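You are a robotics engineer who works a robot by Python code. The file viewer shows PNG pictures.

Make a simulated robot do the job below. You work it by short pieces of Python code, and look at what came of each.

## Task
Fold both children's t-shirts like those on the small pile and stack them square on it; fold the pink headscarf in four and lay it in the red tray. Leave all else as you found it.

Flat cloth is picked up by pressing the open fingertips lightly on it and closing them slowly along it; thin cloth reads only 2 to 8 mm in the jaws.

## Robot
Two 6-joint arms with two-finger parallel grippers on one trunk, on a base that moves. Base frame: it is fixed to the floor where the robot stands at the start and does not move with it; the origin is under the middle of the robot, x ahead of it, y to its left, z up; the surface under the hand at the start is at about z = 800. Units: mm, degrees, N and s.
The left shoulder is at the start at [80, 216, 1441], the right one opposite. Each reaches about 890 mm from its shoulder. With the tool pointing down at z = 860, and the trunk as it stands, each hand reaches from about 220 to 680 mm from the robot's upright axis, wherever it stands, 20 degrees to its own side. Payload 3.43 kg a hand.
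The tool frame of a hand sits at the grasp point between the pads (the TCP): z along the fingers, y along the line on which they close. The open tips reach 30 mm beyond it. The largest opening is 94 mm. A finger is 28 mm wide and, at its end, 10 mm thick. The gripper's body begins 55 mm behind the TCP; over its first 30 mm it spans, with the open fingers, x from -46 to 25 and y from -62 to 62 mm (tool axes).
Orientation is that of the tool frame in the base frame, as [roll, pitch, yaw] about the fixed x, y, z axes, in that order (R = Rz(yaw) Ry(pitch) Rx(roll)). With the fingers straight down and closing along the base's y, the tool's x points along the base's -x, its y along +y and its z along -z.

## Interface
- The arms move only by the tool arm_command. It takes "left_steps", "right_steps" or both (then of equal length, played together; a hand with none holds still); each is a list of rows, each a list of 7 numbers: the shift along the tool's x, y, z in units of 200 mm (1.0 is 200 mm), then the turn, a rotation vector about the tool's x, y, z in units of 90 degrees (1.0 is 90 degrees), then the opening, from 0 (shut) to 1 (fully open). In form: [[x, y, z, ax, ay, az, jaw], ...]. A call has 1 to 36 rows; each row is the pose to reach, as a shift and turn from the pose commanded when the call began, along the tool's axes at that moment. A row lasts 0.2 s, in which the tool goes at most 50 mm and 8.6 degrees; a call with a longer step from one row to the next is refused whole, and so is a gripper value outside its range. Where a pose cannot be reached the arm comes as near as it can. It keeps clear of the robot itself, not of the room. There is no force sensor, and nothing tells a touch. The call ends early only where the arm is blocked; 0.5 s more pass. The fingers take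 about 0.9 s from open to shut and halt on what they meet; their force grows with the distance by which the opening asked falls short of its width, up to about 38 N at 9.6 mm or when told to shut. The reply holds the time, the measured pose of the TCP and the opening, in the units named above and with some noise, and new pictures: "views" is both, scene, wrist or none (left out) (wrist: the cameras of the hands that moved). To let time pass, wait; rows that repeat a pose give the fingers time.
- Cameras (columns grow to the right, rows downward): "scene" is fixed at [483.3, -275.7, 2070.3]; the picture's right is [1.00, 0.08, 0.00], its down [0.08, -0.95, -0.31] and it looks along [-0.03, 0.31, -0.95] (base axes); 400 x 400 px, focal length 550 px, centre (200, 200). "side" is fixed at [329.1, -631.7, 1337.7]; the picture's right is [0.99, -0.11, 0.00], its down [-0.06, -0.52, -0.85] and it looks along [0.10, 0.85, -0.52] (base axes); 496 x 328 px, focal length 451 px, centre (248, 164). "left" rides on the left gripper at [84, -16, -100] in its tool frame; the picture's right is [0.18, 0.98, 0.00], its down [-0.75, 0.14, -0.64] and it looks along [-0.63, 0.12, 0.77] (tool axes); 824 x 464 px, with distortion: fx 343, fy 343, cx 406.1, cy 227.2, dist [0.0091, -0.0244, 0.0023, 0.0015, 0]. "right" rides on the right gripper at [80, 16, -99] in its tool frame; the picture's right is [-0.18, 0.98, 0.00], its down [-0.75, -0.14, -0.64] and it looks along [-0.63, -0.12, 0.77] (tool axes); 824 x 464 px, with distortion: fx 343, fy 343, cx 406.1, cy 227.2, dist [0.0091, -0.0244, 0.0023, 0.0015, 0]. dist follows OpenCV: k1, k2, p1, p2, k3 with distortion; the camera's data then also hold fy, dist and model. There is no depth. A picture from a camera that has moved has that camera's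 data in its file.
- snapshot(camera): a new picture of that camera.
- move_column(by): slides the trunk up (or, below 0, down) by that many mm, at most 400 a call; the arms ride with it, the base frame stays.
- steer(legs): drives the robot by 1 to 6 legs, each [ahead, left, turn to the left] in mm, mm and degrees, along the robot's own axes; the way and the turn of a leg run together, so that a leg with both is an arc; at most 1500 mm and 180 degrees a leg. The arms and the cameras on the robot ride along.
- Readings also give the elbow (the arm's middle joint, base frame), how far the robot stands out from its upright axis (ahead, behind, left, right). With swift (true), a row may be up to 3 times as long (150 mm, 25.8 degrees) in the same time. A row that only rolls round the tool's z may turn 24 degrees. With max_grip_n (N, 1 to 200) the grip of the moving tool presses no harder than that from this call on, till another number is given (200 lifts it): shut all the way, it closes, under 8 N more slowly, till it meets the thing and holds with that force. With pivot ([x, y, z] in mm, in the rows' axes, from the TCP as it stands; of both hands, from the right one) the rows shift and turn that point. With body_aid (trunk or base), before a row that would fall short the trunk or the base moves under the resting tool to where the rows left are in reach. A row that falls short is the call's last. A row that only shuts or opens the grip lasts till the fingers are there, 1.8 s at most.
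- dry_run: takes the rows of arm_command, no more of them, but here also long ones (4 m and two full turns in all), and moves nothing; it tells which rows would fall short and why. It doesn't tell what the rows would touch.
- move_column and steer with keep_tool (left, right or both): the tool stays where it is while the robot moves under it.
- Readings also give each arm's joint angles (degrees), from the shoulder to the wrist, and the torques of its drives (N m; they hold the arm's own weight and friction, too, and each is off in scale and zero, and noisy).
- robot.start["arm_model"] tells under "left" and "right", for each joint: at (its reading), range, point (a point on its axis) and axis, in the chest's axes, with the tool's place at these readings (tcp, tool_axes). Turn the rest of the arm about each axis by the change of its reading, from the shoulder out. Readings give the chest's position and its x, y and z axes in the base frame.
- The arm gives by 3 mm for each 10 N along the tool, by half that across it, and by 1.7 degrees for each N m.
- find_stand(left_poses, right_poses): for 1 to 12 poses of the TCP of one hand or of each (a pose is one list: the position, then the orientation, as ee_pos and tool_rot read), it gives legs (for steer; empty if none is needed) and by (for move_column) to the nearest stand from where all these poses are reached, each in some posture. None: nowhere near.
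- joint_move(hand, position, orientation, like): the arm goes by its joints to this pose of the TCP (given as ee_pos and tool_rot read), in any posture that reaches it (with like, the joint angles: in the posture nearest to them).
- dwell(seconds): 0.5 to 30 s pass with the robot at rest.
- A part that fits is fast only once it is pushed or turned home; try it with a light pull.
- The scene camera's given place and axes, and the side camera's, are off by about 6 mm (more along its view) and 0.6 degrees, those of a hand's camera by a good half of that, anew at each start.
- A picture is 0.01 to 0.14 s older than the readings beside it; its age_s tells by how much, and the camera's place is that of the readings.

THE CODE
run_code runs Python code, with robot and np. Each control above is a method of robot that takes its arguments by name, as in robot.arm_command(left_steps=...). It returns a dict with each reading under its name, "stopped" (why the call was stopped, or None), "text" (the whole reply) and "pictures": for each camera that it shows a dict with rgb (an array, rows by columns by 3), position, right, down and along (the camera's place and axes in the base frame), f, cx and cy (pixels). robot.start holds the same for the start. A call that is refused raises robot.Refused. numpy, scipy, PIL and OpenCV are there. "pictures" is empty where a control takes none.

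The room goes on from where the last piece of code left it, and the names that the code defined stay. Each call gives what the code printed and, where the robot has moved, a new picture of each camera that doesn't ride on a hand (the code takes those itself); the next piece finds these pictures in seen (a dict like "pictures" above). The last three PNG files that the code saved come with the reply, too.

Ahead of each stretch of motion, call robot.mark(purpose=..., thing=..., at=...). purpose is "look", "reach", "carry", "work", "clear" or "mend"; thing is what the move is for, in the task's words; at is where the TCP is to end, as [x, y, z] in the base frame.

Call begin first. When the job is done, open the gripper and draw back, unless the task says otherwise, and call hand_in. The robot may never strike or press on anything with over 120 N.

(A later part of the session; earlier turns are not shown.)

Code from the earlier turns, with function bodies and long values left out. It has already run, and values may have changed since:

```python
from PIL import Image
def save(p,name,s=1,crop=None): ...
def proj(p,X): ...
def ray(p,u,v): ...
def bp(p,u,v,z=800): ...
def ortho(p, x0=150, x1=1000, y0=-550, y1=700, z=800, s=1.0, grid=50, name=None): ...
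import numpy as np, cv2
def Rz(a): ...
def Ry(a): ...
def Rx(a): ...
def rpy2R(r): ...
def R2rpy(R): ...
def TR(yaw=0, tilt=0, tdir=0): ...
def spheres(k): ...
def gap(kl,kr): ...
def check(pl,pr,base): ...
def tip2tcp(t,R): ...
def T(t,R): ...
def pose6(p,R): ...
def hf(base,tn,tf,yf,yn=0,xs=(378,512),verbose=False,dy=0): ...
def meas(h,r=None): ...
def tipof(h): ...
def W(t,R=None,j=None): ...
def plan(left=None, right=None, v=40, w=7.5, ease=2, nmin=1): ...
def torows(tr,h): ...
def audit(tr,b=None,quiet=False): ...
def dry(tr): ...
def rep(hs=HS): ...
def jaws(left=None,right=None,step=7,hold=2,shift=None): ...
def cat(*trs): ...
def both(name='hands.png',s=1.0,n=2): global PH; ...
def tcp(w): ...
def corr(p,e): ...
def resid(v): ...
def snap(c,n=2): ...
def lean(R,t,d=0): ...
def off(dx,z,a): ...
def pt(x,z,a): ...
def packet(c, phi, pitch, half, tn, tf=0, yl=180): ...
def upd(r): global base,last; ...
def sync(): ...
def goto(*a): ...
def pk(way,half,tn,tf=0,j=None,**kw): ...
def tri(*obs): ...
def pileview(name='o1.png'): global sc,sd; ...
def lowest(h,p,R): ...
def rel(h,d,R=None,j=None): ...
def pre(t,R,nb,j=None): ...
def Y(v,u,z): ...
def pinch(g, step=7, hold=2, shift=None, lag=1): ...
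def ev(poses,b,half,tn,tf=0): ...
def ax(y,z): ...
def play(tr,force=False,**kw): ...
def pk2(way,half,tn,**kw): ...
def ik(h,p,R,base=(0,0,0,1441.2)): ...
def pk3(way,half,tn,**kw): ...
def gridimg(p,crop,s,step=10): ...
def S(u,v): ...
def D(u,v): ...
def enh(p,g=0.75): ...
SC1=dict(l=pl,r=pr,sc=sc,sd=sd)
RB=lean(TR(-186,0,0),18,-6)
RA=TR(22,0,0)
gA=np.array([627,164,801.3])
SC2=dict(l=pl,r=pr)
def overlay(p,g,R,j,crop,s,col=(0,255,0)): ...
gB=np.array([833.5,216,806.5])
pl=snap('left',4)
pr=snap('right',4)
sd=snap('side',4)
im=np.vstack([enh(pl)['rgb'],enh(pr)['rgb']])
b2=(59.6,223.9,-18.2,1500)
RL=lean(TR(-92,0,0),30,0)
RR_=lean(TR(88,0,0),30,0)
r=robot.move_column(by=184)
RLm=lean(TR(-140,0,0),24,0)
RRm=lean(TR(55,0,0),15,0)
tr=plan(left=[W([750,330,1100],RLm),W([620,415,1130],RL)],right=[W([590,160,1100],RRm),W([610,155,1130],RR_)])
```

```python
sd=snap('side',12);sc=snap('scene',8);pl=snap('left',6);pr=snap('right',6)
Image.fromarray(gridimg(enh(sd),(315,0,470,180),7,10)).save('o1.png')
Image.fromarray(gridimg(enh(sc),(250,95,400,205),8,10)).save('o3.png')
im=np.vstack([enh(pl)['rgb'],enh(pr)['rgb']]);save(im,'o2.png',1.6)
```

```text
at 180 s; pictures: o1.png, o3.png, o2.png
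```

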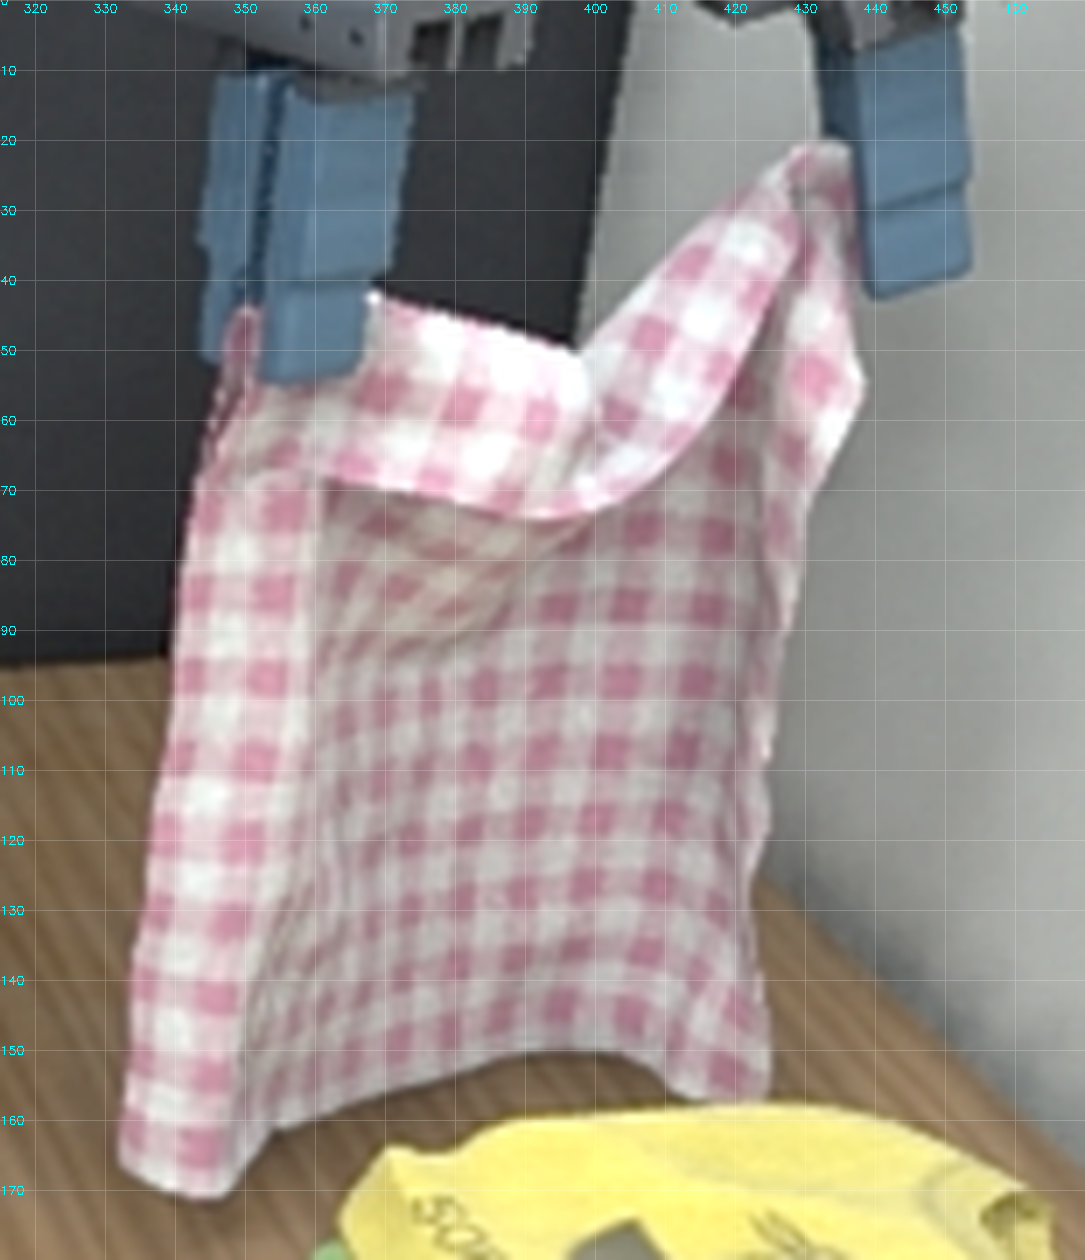

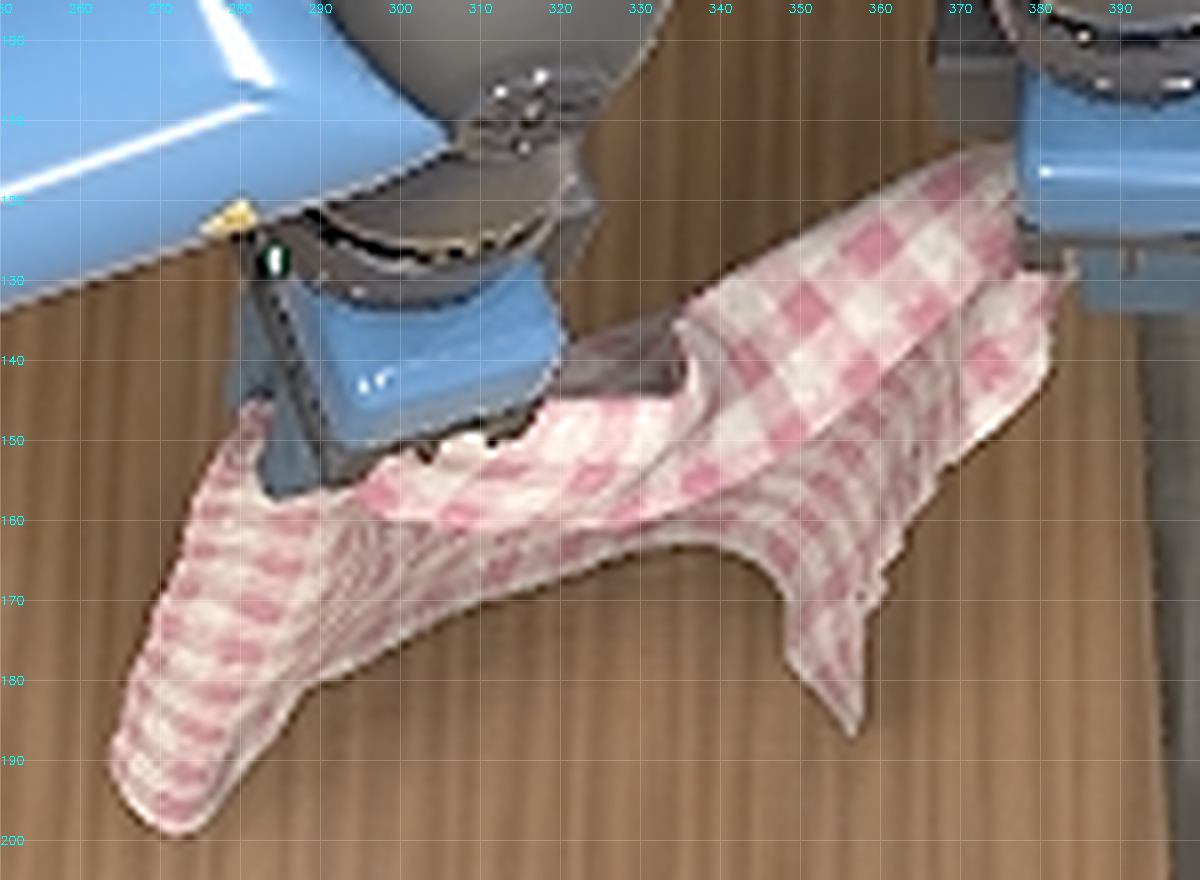

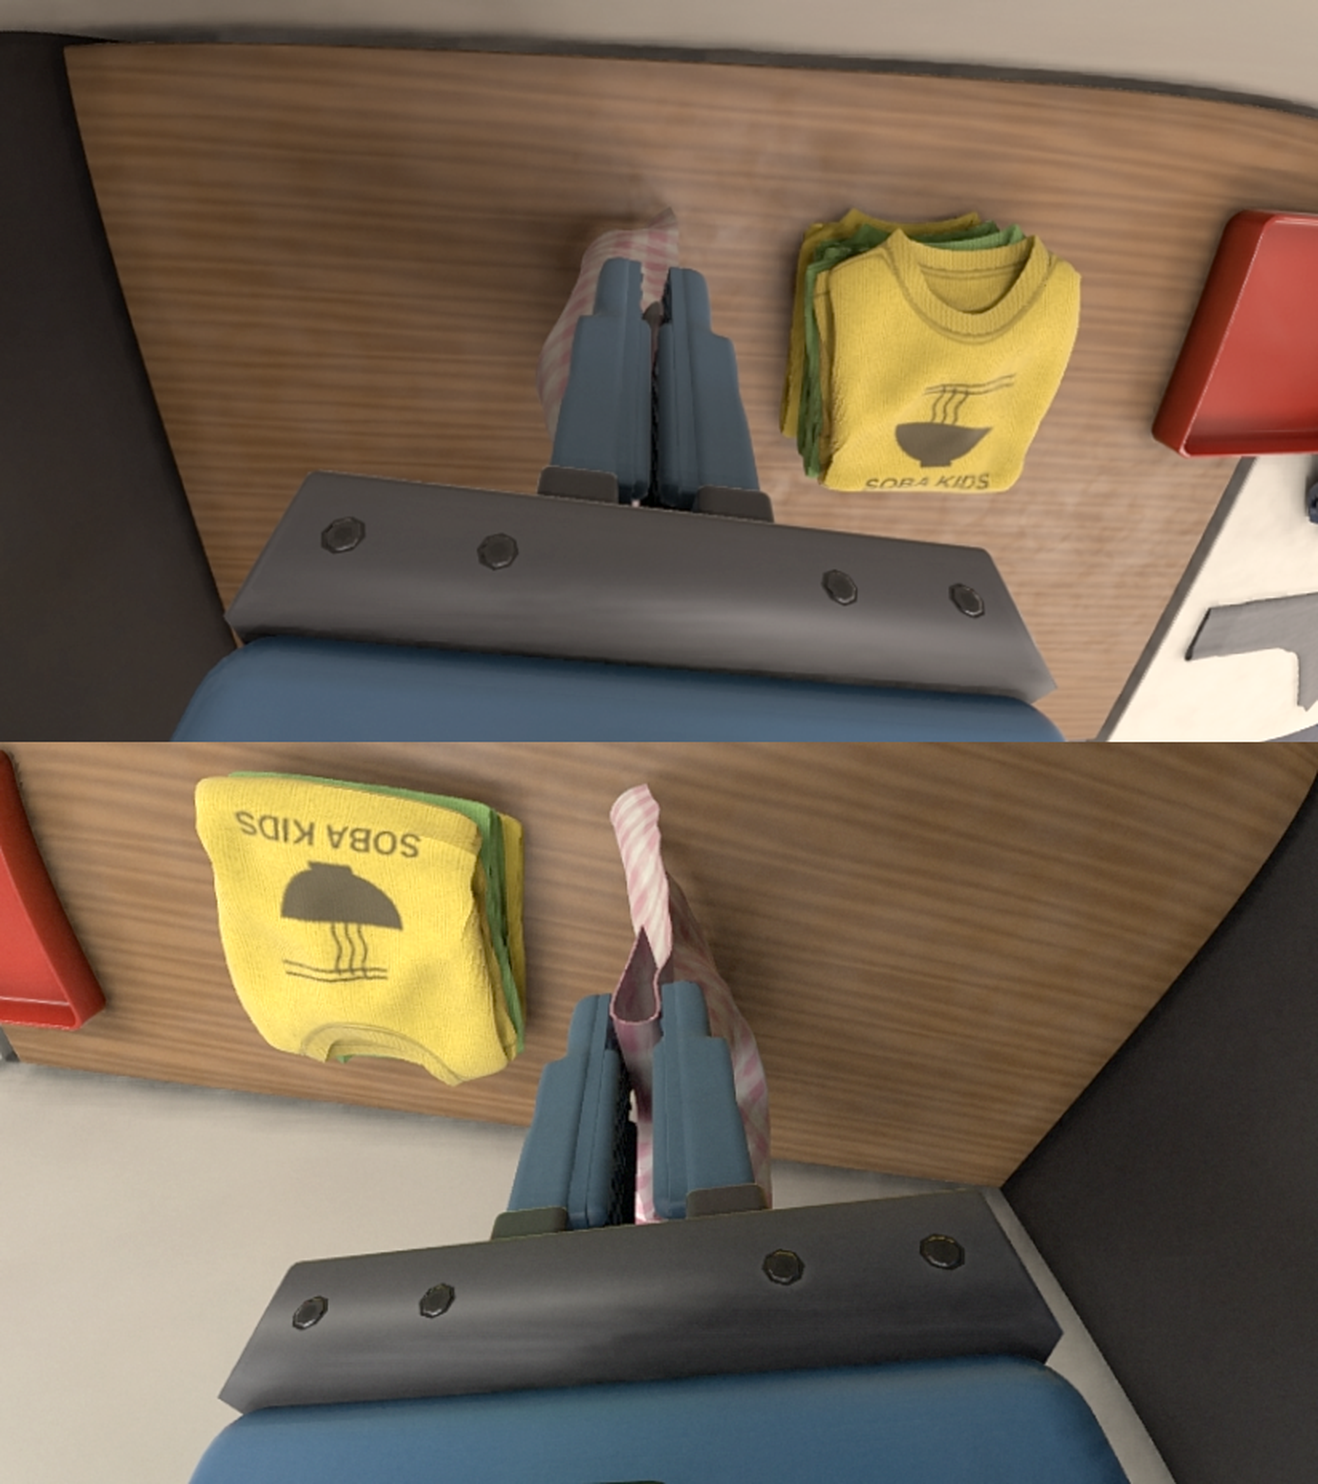

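```python
print(tri((sd,332,166),(sc,264,191)),tri((sd,425,156),(sc,356.5,187)),tri((sd,345,171),(sc,272,199)))
def SL(pitch,out): return lean(lean(TR(-90,0,0),out,90),pitch,0)
def SR(pitch,out=0): return lean(lean(TR(90,0,0),out,-90),pitch,0)
for x in (520,560):
  for p_ in (25,35):
    for o in (20,35):
      print(x,p_,o,np.round(check(T([x,400,1120],SL(p_,o)),T([x,155,1105],SR(p_)),base)))
RLm=lean(lean(TR(-140,0,0),24,40),14,0);RRm=lean(TR(55,0,0),14,0)
tr=plan(left=[W([715,335,1105],RLm),W([530,400,1120],SL(32,28))],right=[W([555,160,1095],RRm),W([530,155,1105],SR(32))])
audit(tr);print(dry(tr)['text'])
print([round(float(np.linalg.norm((a[0]+30*a[1][:,2])-(b[0]+30*b[1][:,2])))) for a,b in zip(tr['left'],tr['right'])])
```

```text
(array([596.3, 154.8, 828.8]), [0.6, 0.5]) (array([818.5, 186.9, 819.9]), [0.1, 0.1]) (array([617.9, 136.7, 826.2]), [0.2, 0.2])
520 25 20 [ 3. 11. 87.]
520 25 35 [-1. 11. 36.]
520 35 20 [ 4. 14. 87.]
520 35 35 [ 8. 14. 36.]
560 25 20 [ 4. 13. 87.]
560 25 35 [ 2. 13. 36.]
560 35 20 [ 9. 17. 87.]
560 35 35 [10. 17. 36.]
rows 16 margins L,R,gap [ 5.  4. 21.] at [0 4 0]
every row is in reach
every row is in reach
[218, 221, 226, 230, 234, 236, 238, 237, 236, 236, 236, 237, 239, 241, 244, 245]
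at 180 s; pictures: scene, side
```

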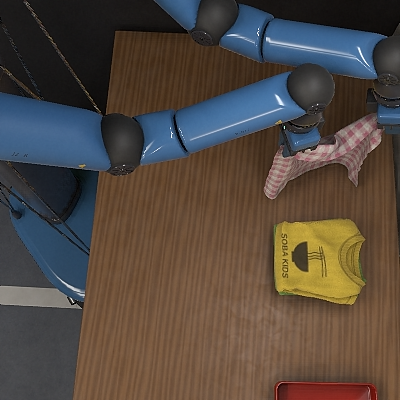

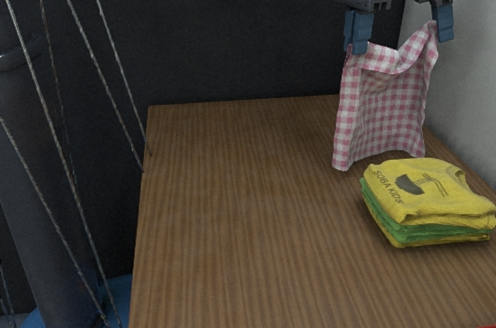

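```python
robot.mark(purpose='work',thing='pink headscarf',at=[514,278,1138])
play(tr)
def look(sdc=(230,0,450,220),scc=(150,50,330,230)):
    global sd,sc,pl,pr
    sd=snap('side',2);sc=snap('scene',2);pl=snap('left',2);pr=snap('right',2)
    a=gridimg(enh(sd),sdc,900/(sdc[3]-sdc[1]),20);b=gridimg(enh(sc),scc,900/(scc[3]-scc[1]),20)
    n=min(len(a),len(b));Image.fromarray(np.hstack([a[:n],b[:n]])).save('o1.png')
    save(np.vstack([enh(pl)['rgb'],enh(pr)['rgb']]),'o2.png',1.4)
look()
```

```text
left tip [ 529.8  400.  1120.6] err [-0.1 -0.   0.6] rot 0.4 open 6.0 tq [-0.19, 4.95, -0.63, 6.42, -0.54, 0.6, -0.04]
right tip [ 530.6  155.7 1105.7] err [0.7 0.7 0.8] rot 0.2 open 12.0 tq [0.67, 8.15, -0.29, 5.88, -0.18, 0.88, -0.1]
t 183.2 base (59.8, 223.9, -18.2, 1500.5)
at 184 s; pictures: scene, side, o1.png, o2.png
```

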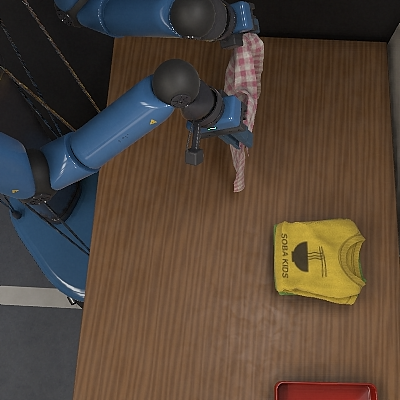

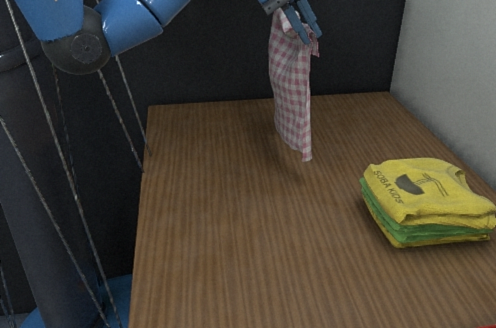

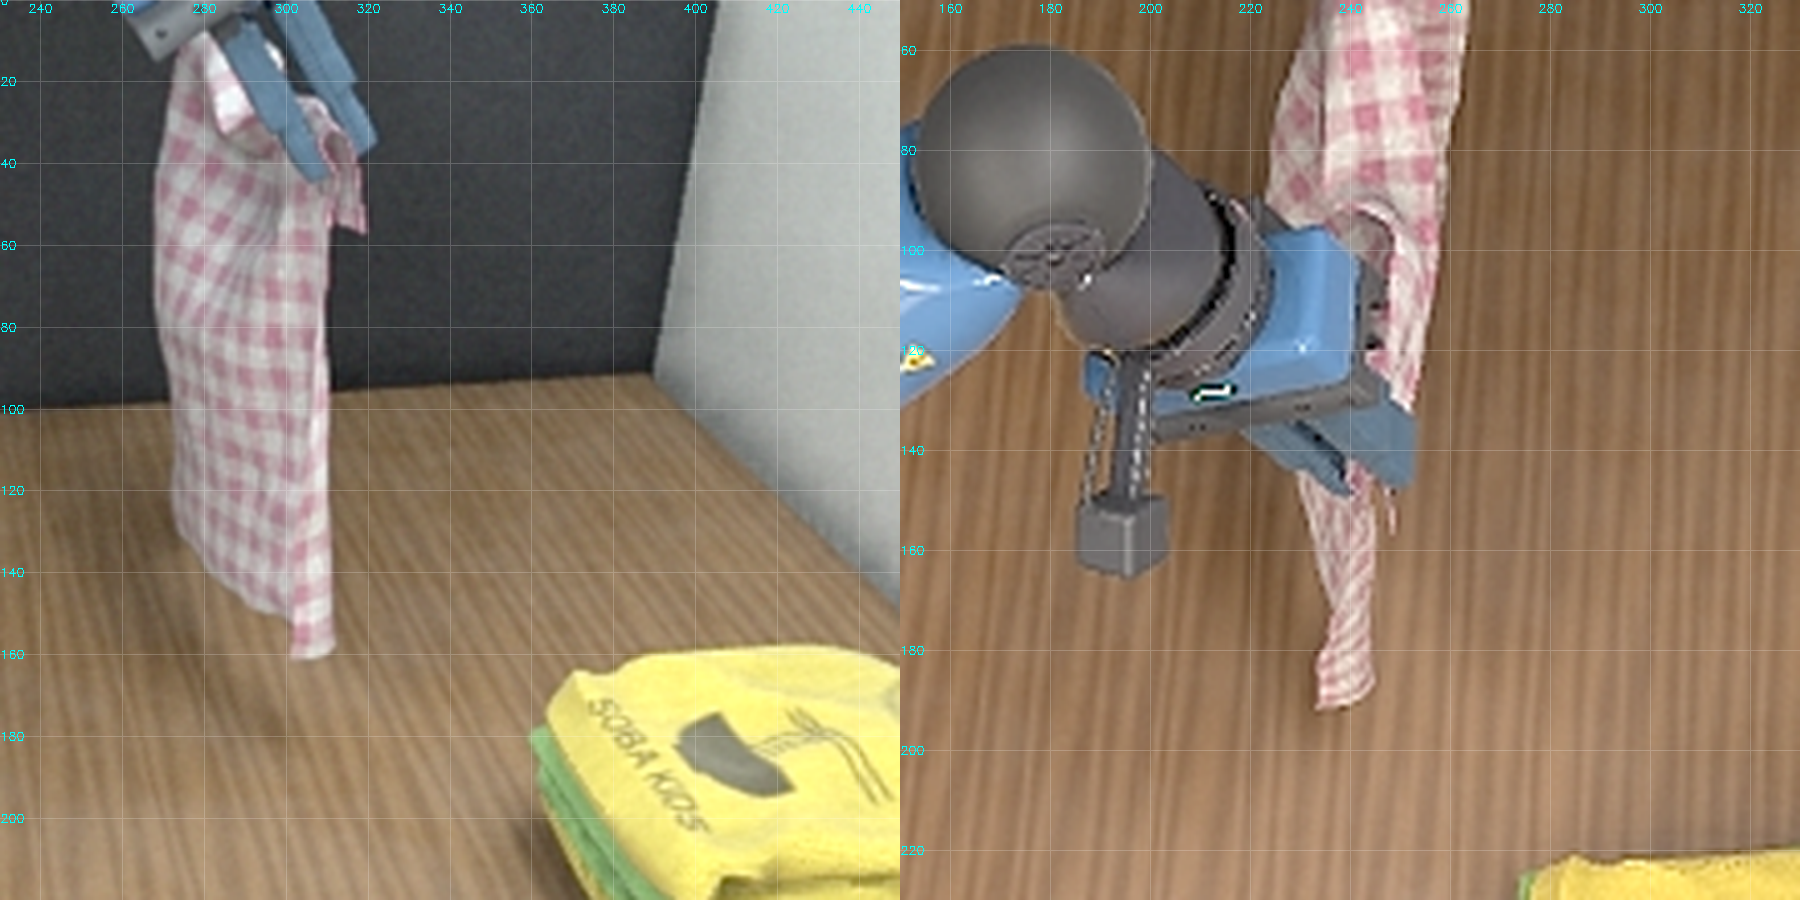

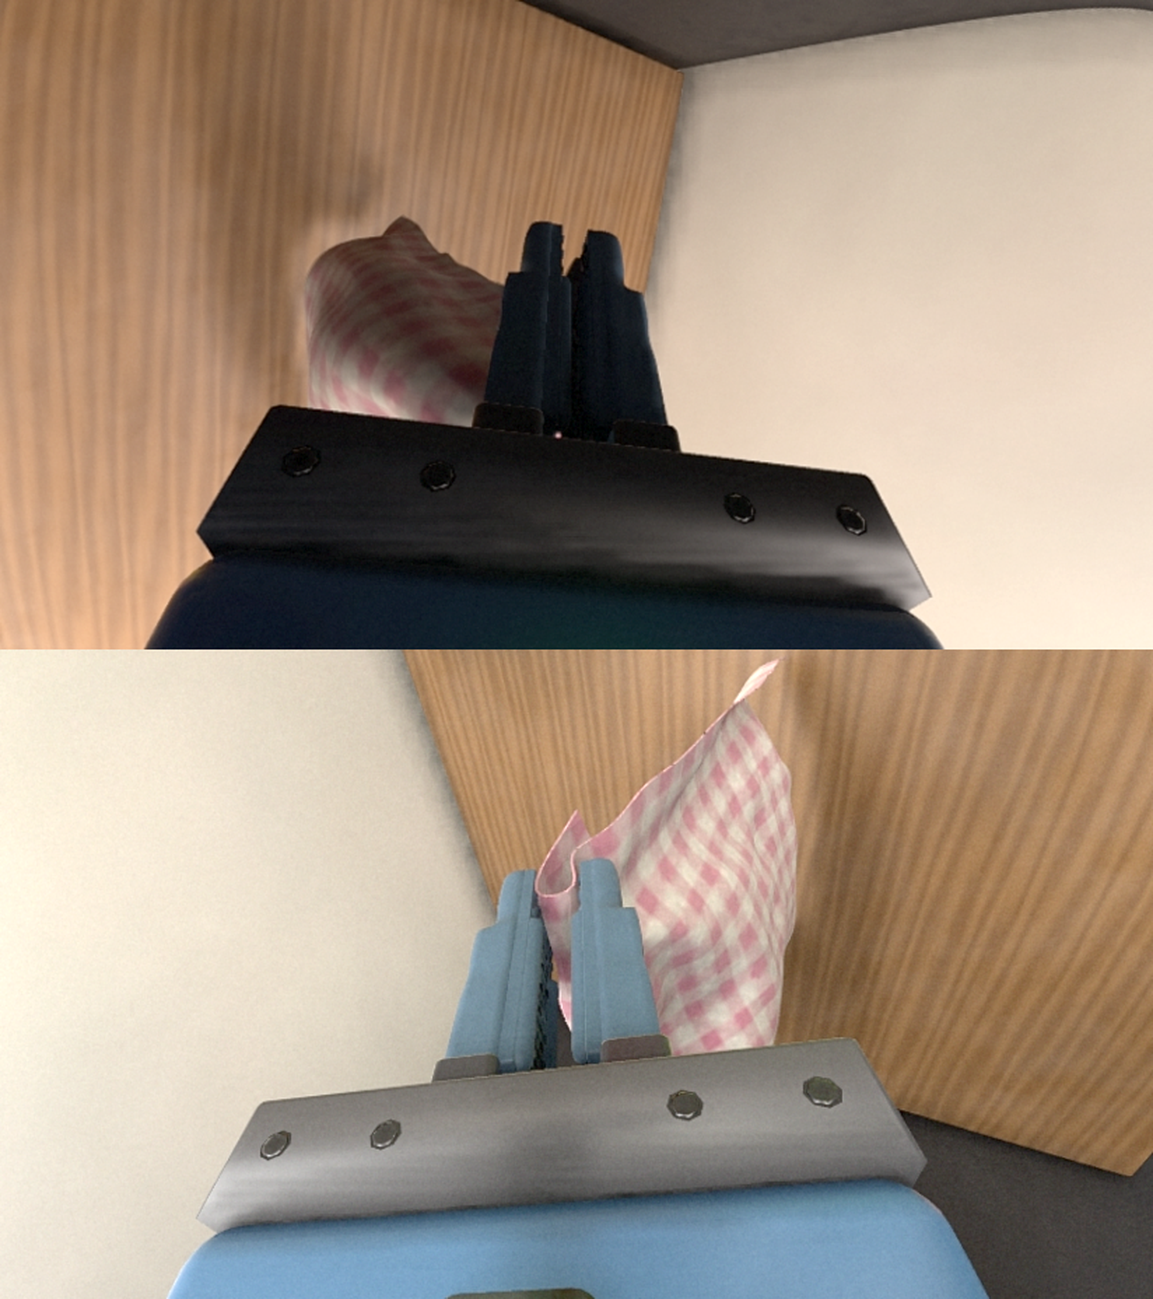

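```python
sd=snap('side',3);sc=snap('scene',3);pl=snap('left',2)
a=gridimg(enh(sd),(255,0,335,170),6,10);b=gridimg(enh(sc),(205,25,290,195),6,10)
Image.fromarray(np.hstack([a,b])).save('o1.png')
print(proj(sc,np.array([tipof('left'),tipof('right')])),proj(sd,np.array([tipof('left'),tipof('right')])))
```

```text
[[252.72091285  26.56760693]
 [244.52812303 141.19759396]] [[ 2.86402013e+02 -2.04644140e-01]
 [ 3.11213696e+02  3.69504278e+01]]
at 185 s; pictures: o1.png
```

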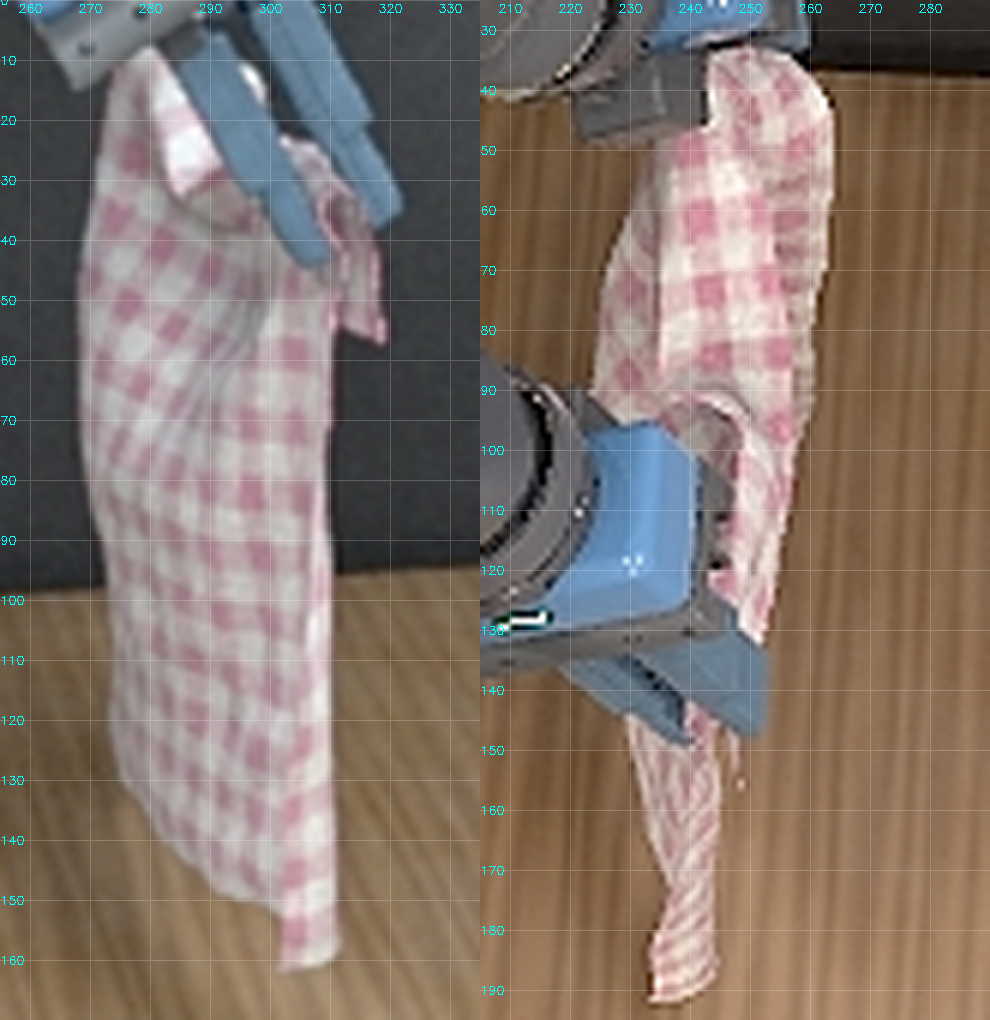

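```python
C=tri((sd,301.5,161.5),(sc,233,192));print('C',C)
print('A',tri((sd,319,57),(sc,248.5,156)))
print('D?',tri((pl,288,154),(sd,277,126)))
# period along E1 from the earlier crumple pictures (two hand views)
r1,r2=SC1['r'],SC2['r']
q=[tri((r1,508.5,105),(r2,385,60))[0],tri((r1,520,133),(r2,418,53))[0],tri((r1,523,153),(r2,445,53))[0],tri((r1,529,174),(r2,475,48))[0],tri((r1,534,198),(r2,507,49))[0]]
print(np.round(q),np.linalg.norm(np.diff(q,axis=0),axis=1))
# squares along the hanging right hem, on the plane y=150
def bpy(p,u,v,y):
    d=ray(p,u,v); d=d[1] if isinstance(d,tuple) else d
    o=np.array(p['position']); return o+d*(y-o[1])/d[1]
print(np.round([bpy(sd,306,v,148)[2] for v in (58,70,82,93.5,104,114.5,125,135,145,155,161.5)]))
```

```text
C (array([523.3, 136. , 856.4]), [0.0, 0.0])
A (array([ 541.9,  138.4, 1073.3]), [0.4, 0.4])
D? (array([547. , 396.5, 817.4]), [28.0, 11.8])
[[620. 147. 812.]
 [610. 171. 810.]
 [607. 192. 805.]
 [601. 214. 801.]
 [595. 237. 804.]] [25.50392127 21.70944495 23.83170158 24.19028731]
[1069. 1046. 1023. 1000.  978.  956.  933.  911.  888.  864.  848.]
at 185 s; pictures: none, as the robot has not moved
```

```python
robot.mark(purpose='work',thing='pink headscarf',at=[500,280,1115])
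tr=plan(left=[W([515,424,1108],SL(28,30))],right=[W([515,153,1078],SR(28))],v=10)
audit(tr);play(tr)
def look2(sdc=(235,0,335,200),scc=(190,10,290,210),s=5):
    global sd,sc,pl,pr
    sd=snap('side',2);sc=snap('scene',2);pl=snap('left',2);pr=snap('right',2)
    a=gridimg(enh(sd),sdc,s,10);b=gridimg(enh(sc),scc,s,10)
    n=min(len(a),len(b));Image.fromarray(np.hstack([a[:n],b[:n]])).save('o1.png')
    save(np.vstack([enh(pl)['rgb'],enh(pr)['rgb']]),'o2.png',1.5)
look2()
```

```text
rows 5 margins L,R,gap [ 8. 15. 60.] at [4 0 0]
left tip [ 514.9  423.9 1108.6] err [-0.1  0.   0.7] rot 0.3 open 6.0 tq [-0.55, 3.86, -0.49, 5.93, -0.68, 0.41, -0.05]
right tip [ 514.7  153.2 1079.1] err [-0.3  0.2  1.1] rot 0.1 open 12.3 tq [-0.21, 8.14, 0.04, 6.21, -0.24, 0.68, -0.08]
t 186.1 base (59.5, 224.1, -18.2, 1500.5)
at 186 s; pictures: scene, side, o1.png, o2.png
```

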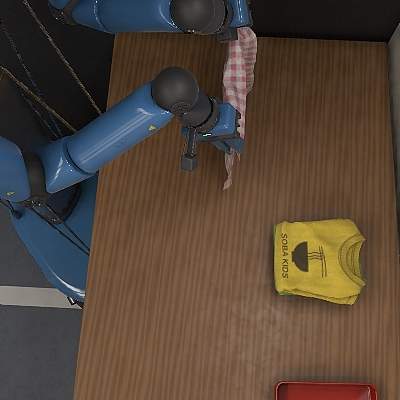

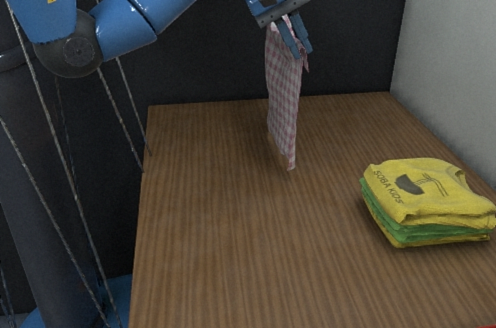

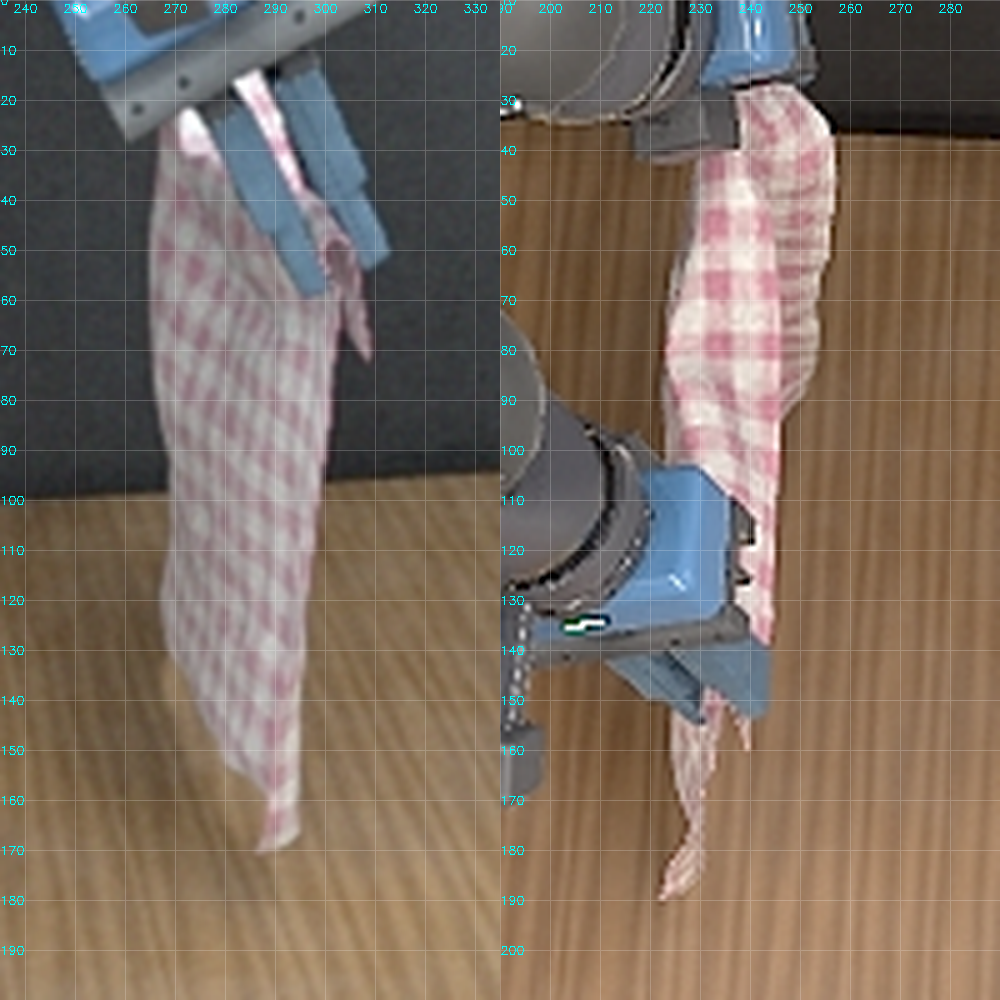

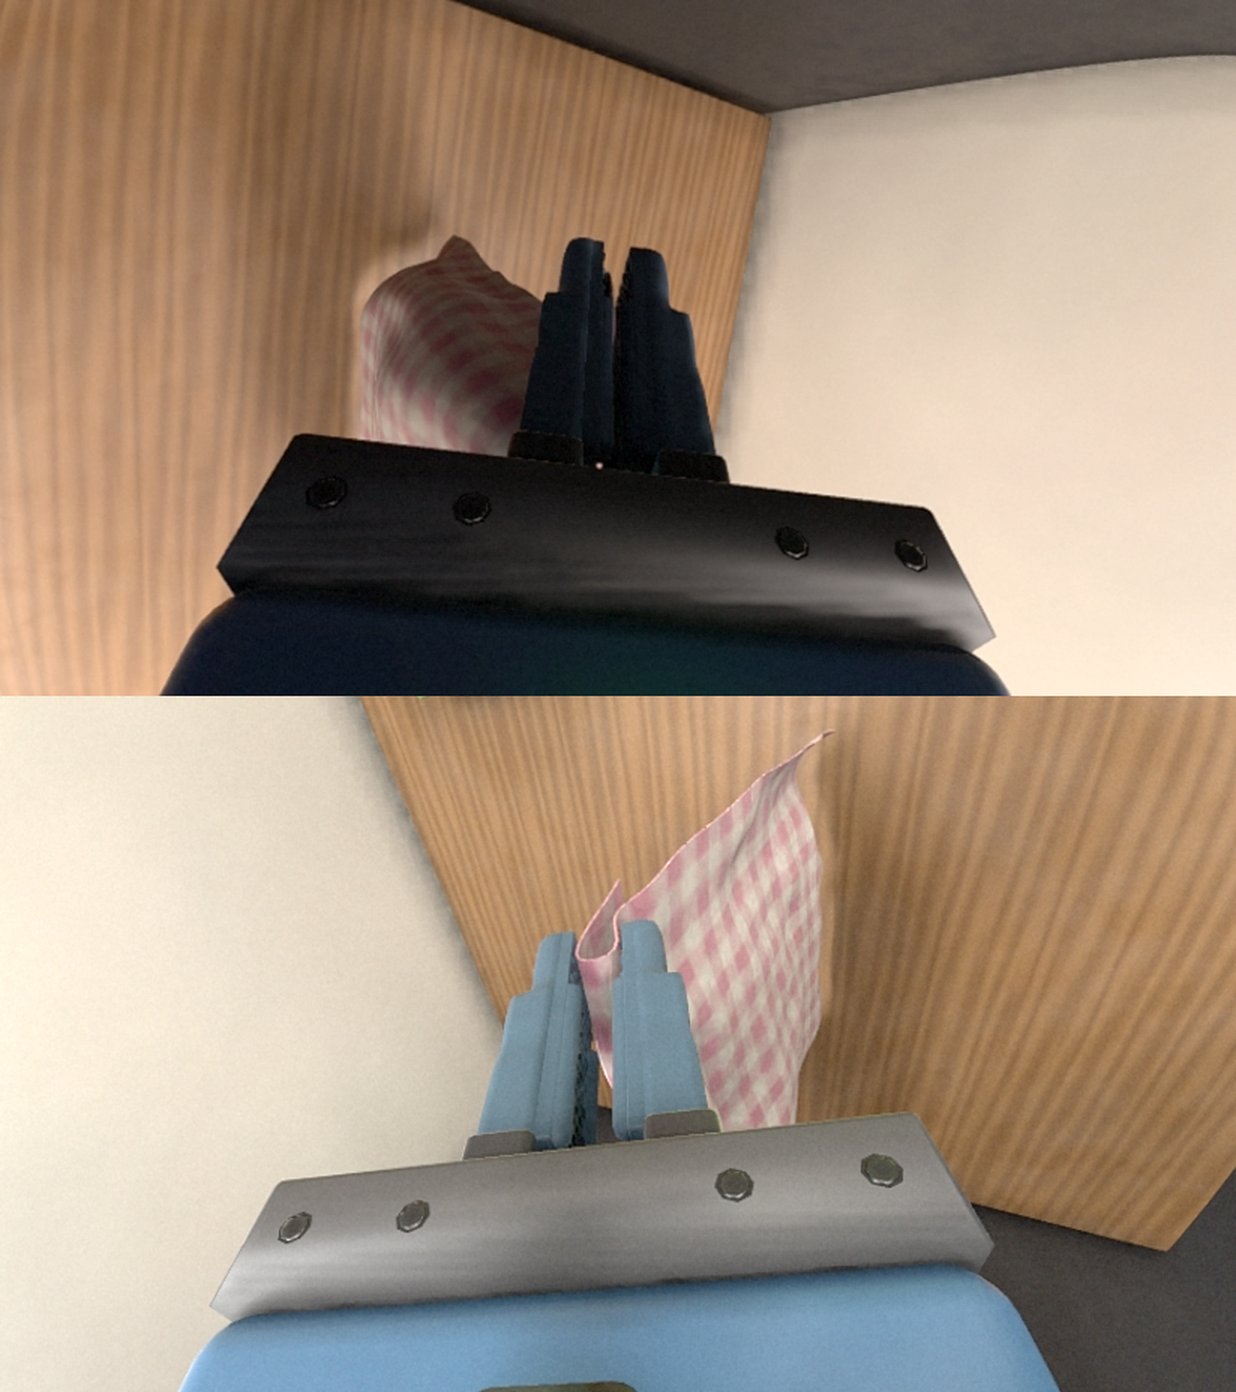

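```python
pl=snap('left',8);sc=snap('scene',4);sd=snap('side',4)
Image.fromarray(gridimg(enh(pl,0.5),(220,130,400,300),6,10)).save('o1.png')
print('C',tri((sd,286.5,170.5),(sc,222,190),(pr,556,24)))
for uv in [(253,85),(254,70),(250,88)]:
    print(uv,tri((pl,303,158),(sc,*uv)))
for z in (805,815,825,835):
    print(z,np.round(bp(pl,303,158,z)),np.round(bp(pl,242,207,z)),np.round(bp(pl,262,180,z)),np.round(proj(sd,bp(pl,303,158,z))),np.round(proj(sc,bp(pl,303,158,z))),np.round(proj(sd,bp(pl,242,207,z))))
```

```text
C (array([497.5, 150.3, 827.4]), [0.6, 0.7, 2.2])
(253, 85) (array([551.9, 427.6, 839.9]), [2.3, 1.0])
(254, 70) (array([541.7, 431.1, 898.4]), [10.5, 4.2])
(250, 88) (array([549.7, 425.7, 831.7]), [2.0, 0.9])
805 [560. 426. 805.] [496. 360. 805.] [515. 393. 805.] [291. 121.] [254.  93.] [271. 134.]
815 [557. 426. 815.] [494. 361. 815.] [513. 394. 815.] [290. 118.] [253.  91.] [270. 130.]
825 [554. 426. 825.] [493. 363. 825.] [511. 395. 825.] [289. 114.] [252.  89.] [270. 126.]
835 [551. 427. 835.] [491. 365. 835.] [509. 396. 835.] [288. 111.] [251.  87.] [269. 123.]
at 191 s; pictures: o1.png
```

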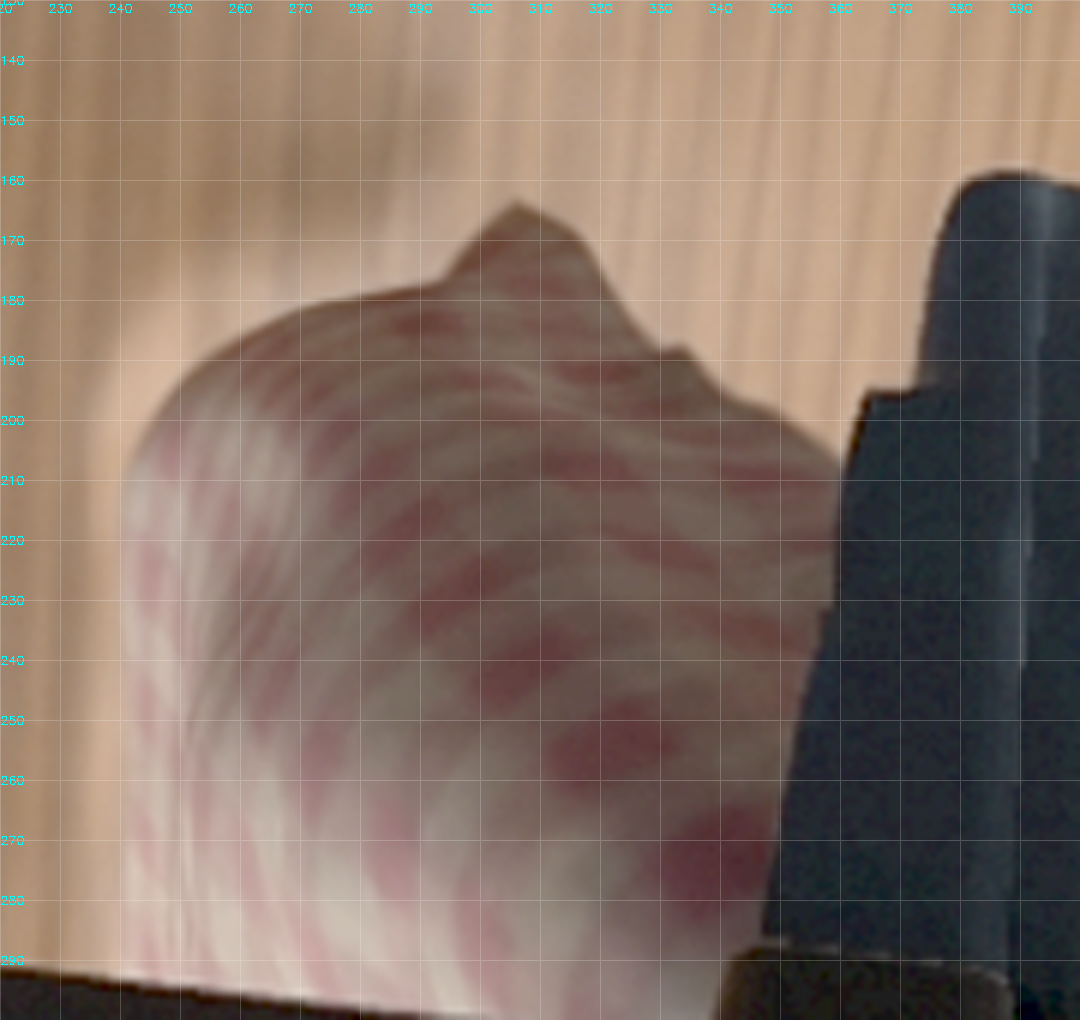

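```python
YL,YR=430,152
wayL=[W([530,YL,1078],SL(22,32)),W([585,YL,1056],SL(22,32)),W([640,YL,1015],SL(24,32)),W([700,YL,950],SL(28,32))]
wayR=[W([530,YR,1048],SR(24)),W([585,YR,1026],SR(24)),W([640,YR,985],SR(26)),W([700,YR,920],SR(34))]
tr=plan(left=wayL,right=wayR,v=24)
audit(tr);print(dry(tr)['text'])
```

```text
rows 13 margins L,R,gap [ 7. 12. 76.] at [ 1 12  0]
every row is in reach
every row is in reach
at 195 s; pictures: scene, side
```

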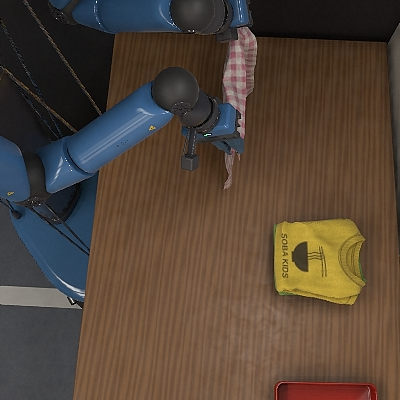

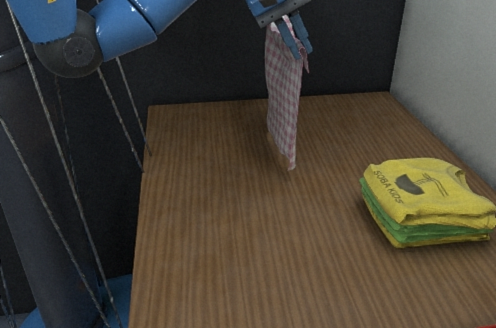

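```python
robot.mark(purpose='work',thing='pink headscarf',at=[685,283,960])
play(tr)
look2((240,60,400,200),(190,50,350,190),6)
_=ortho(sc,450,800,90,490,z=803,s=2.5,grid=20,name='o3.png')
```

```text
left tip [700.4 430.  950.1] err [ 0.4 -0.   0. ] rot 0.1 open 6.0 tq [0.08, 11.79, -0.6, 7.21, -0.7, 0.31, -0.12]
right tip [699.9 152.3 920.6] err [-0.   0.3  0.6] rot 0.2 open 12.0 tq [-0.43, 13.14, 0.2, 6.09, -0.18, 0.68, -0.14]
t 198.4 base (59.8, 223.8, -18.2, 1500.5)
at 199 s; pictures: scene, side, o1.png, o2.png, o3.png
```

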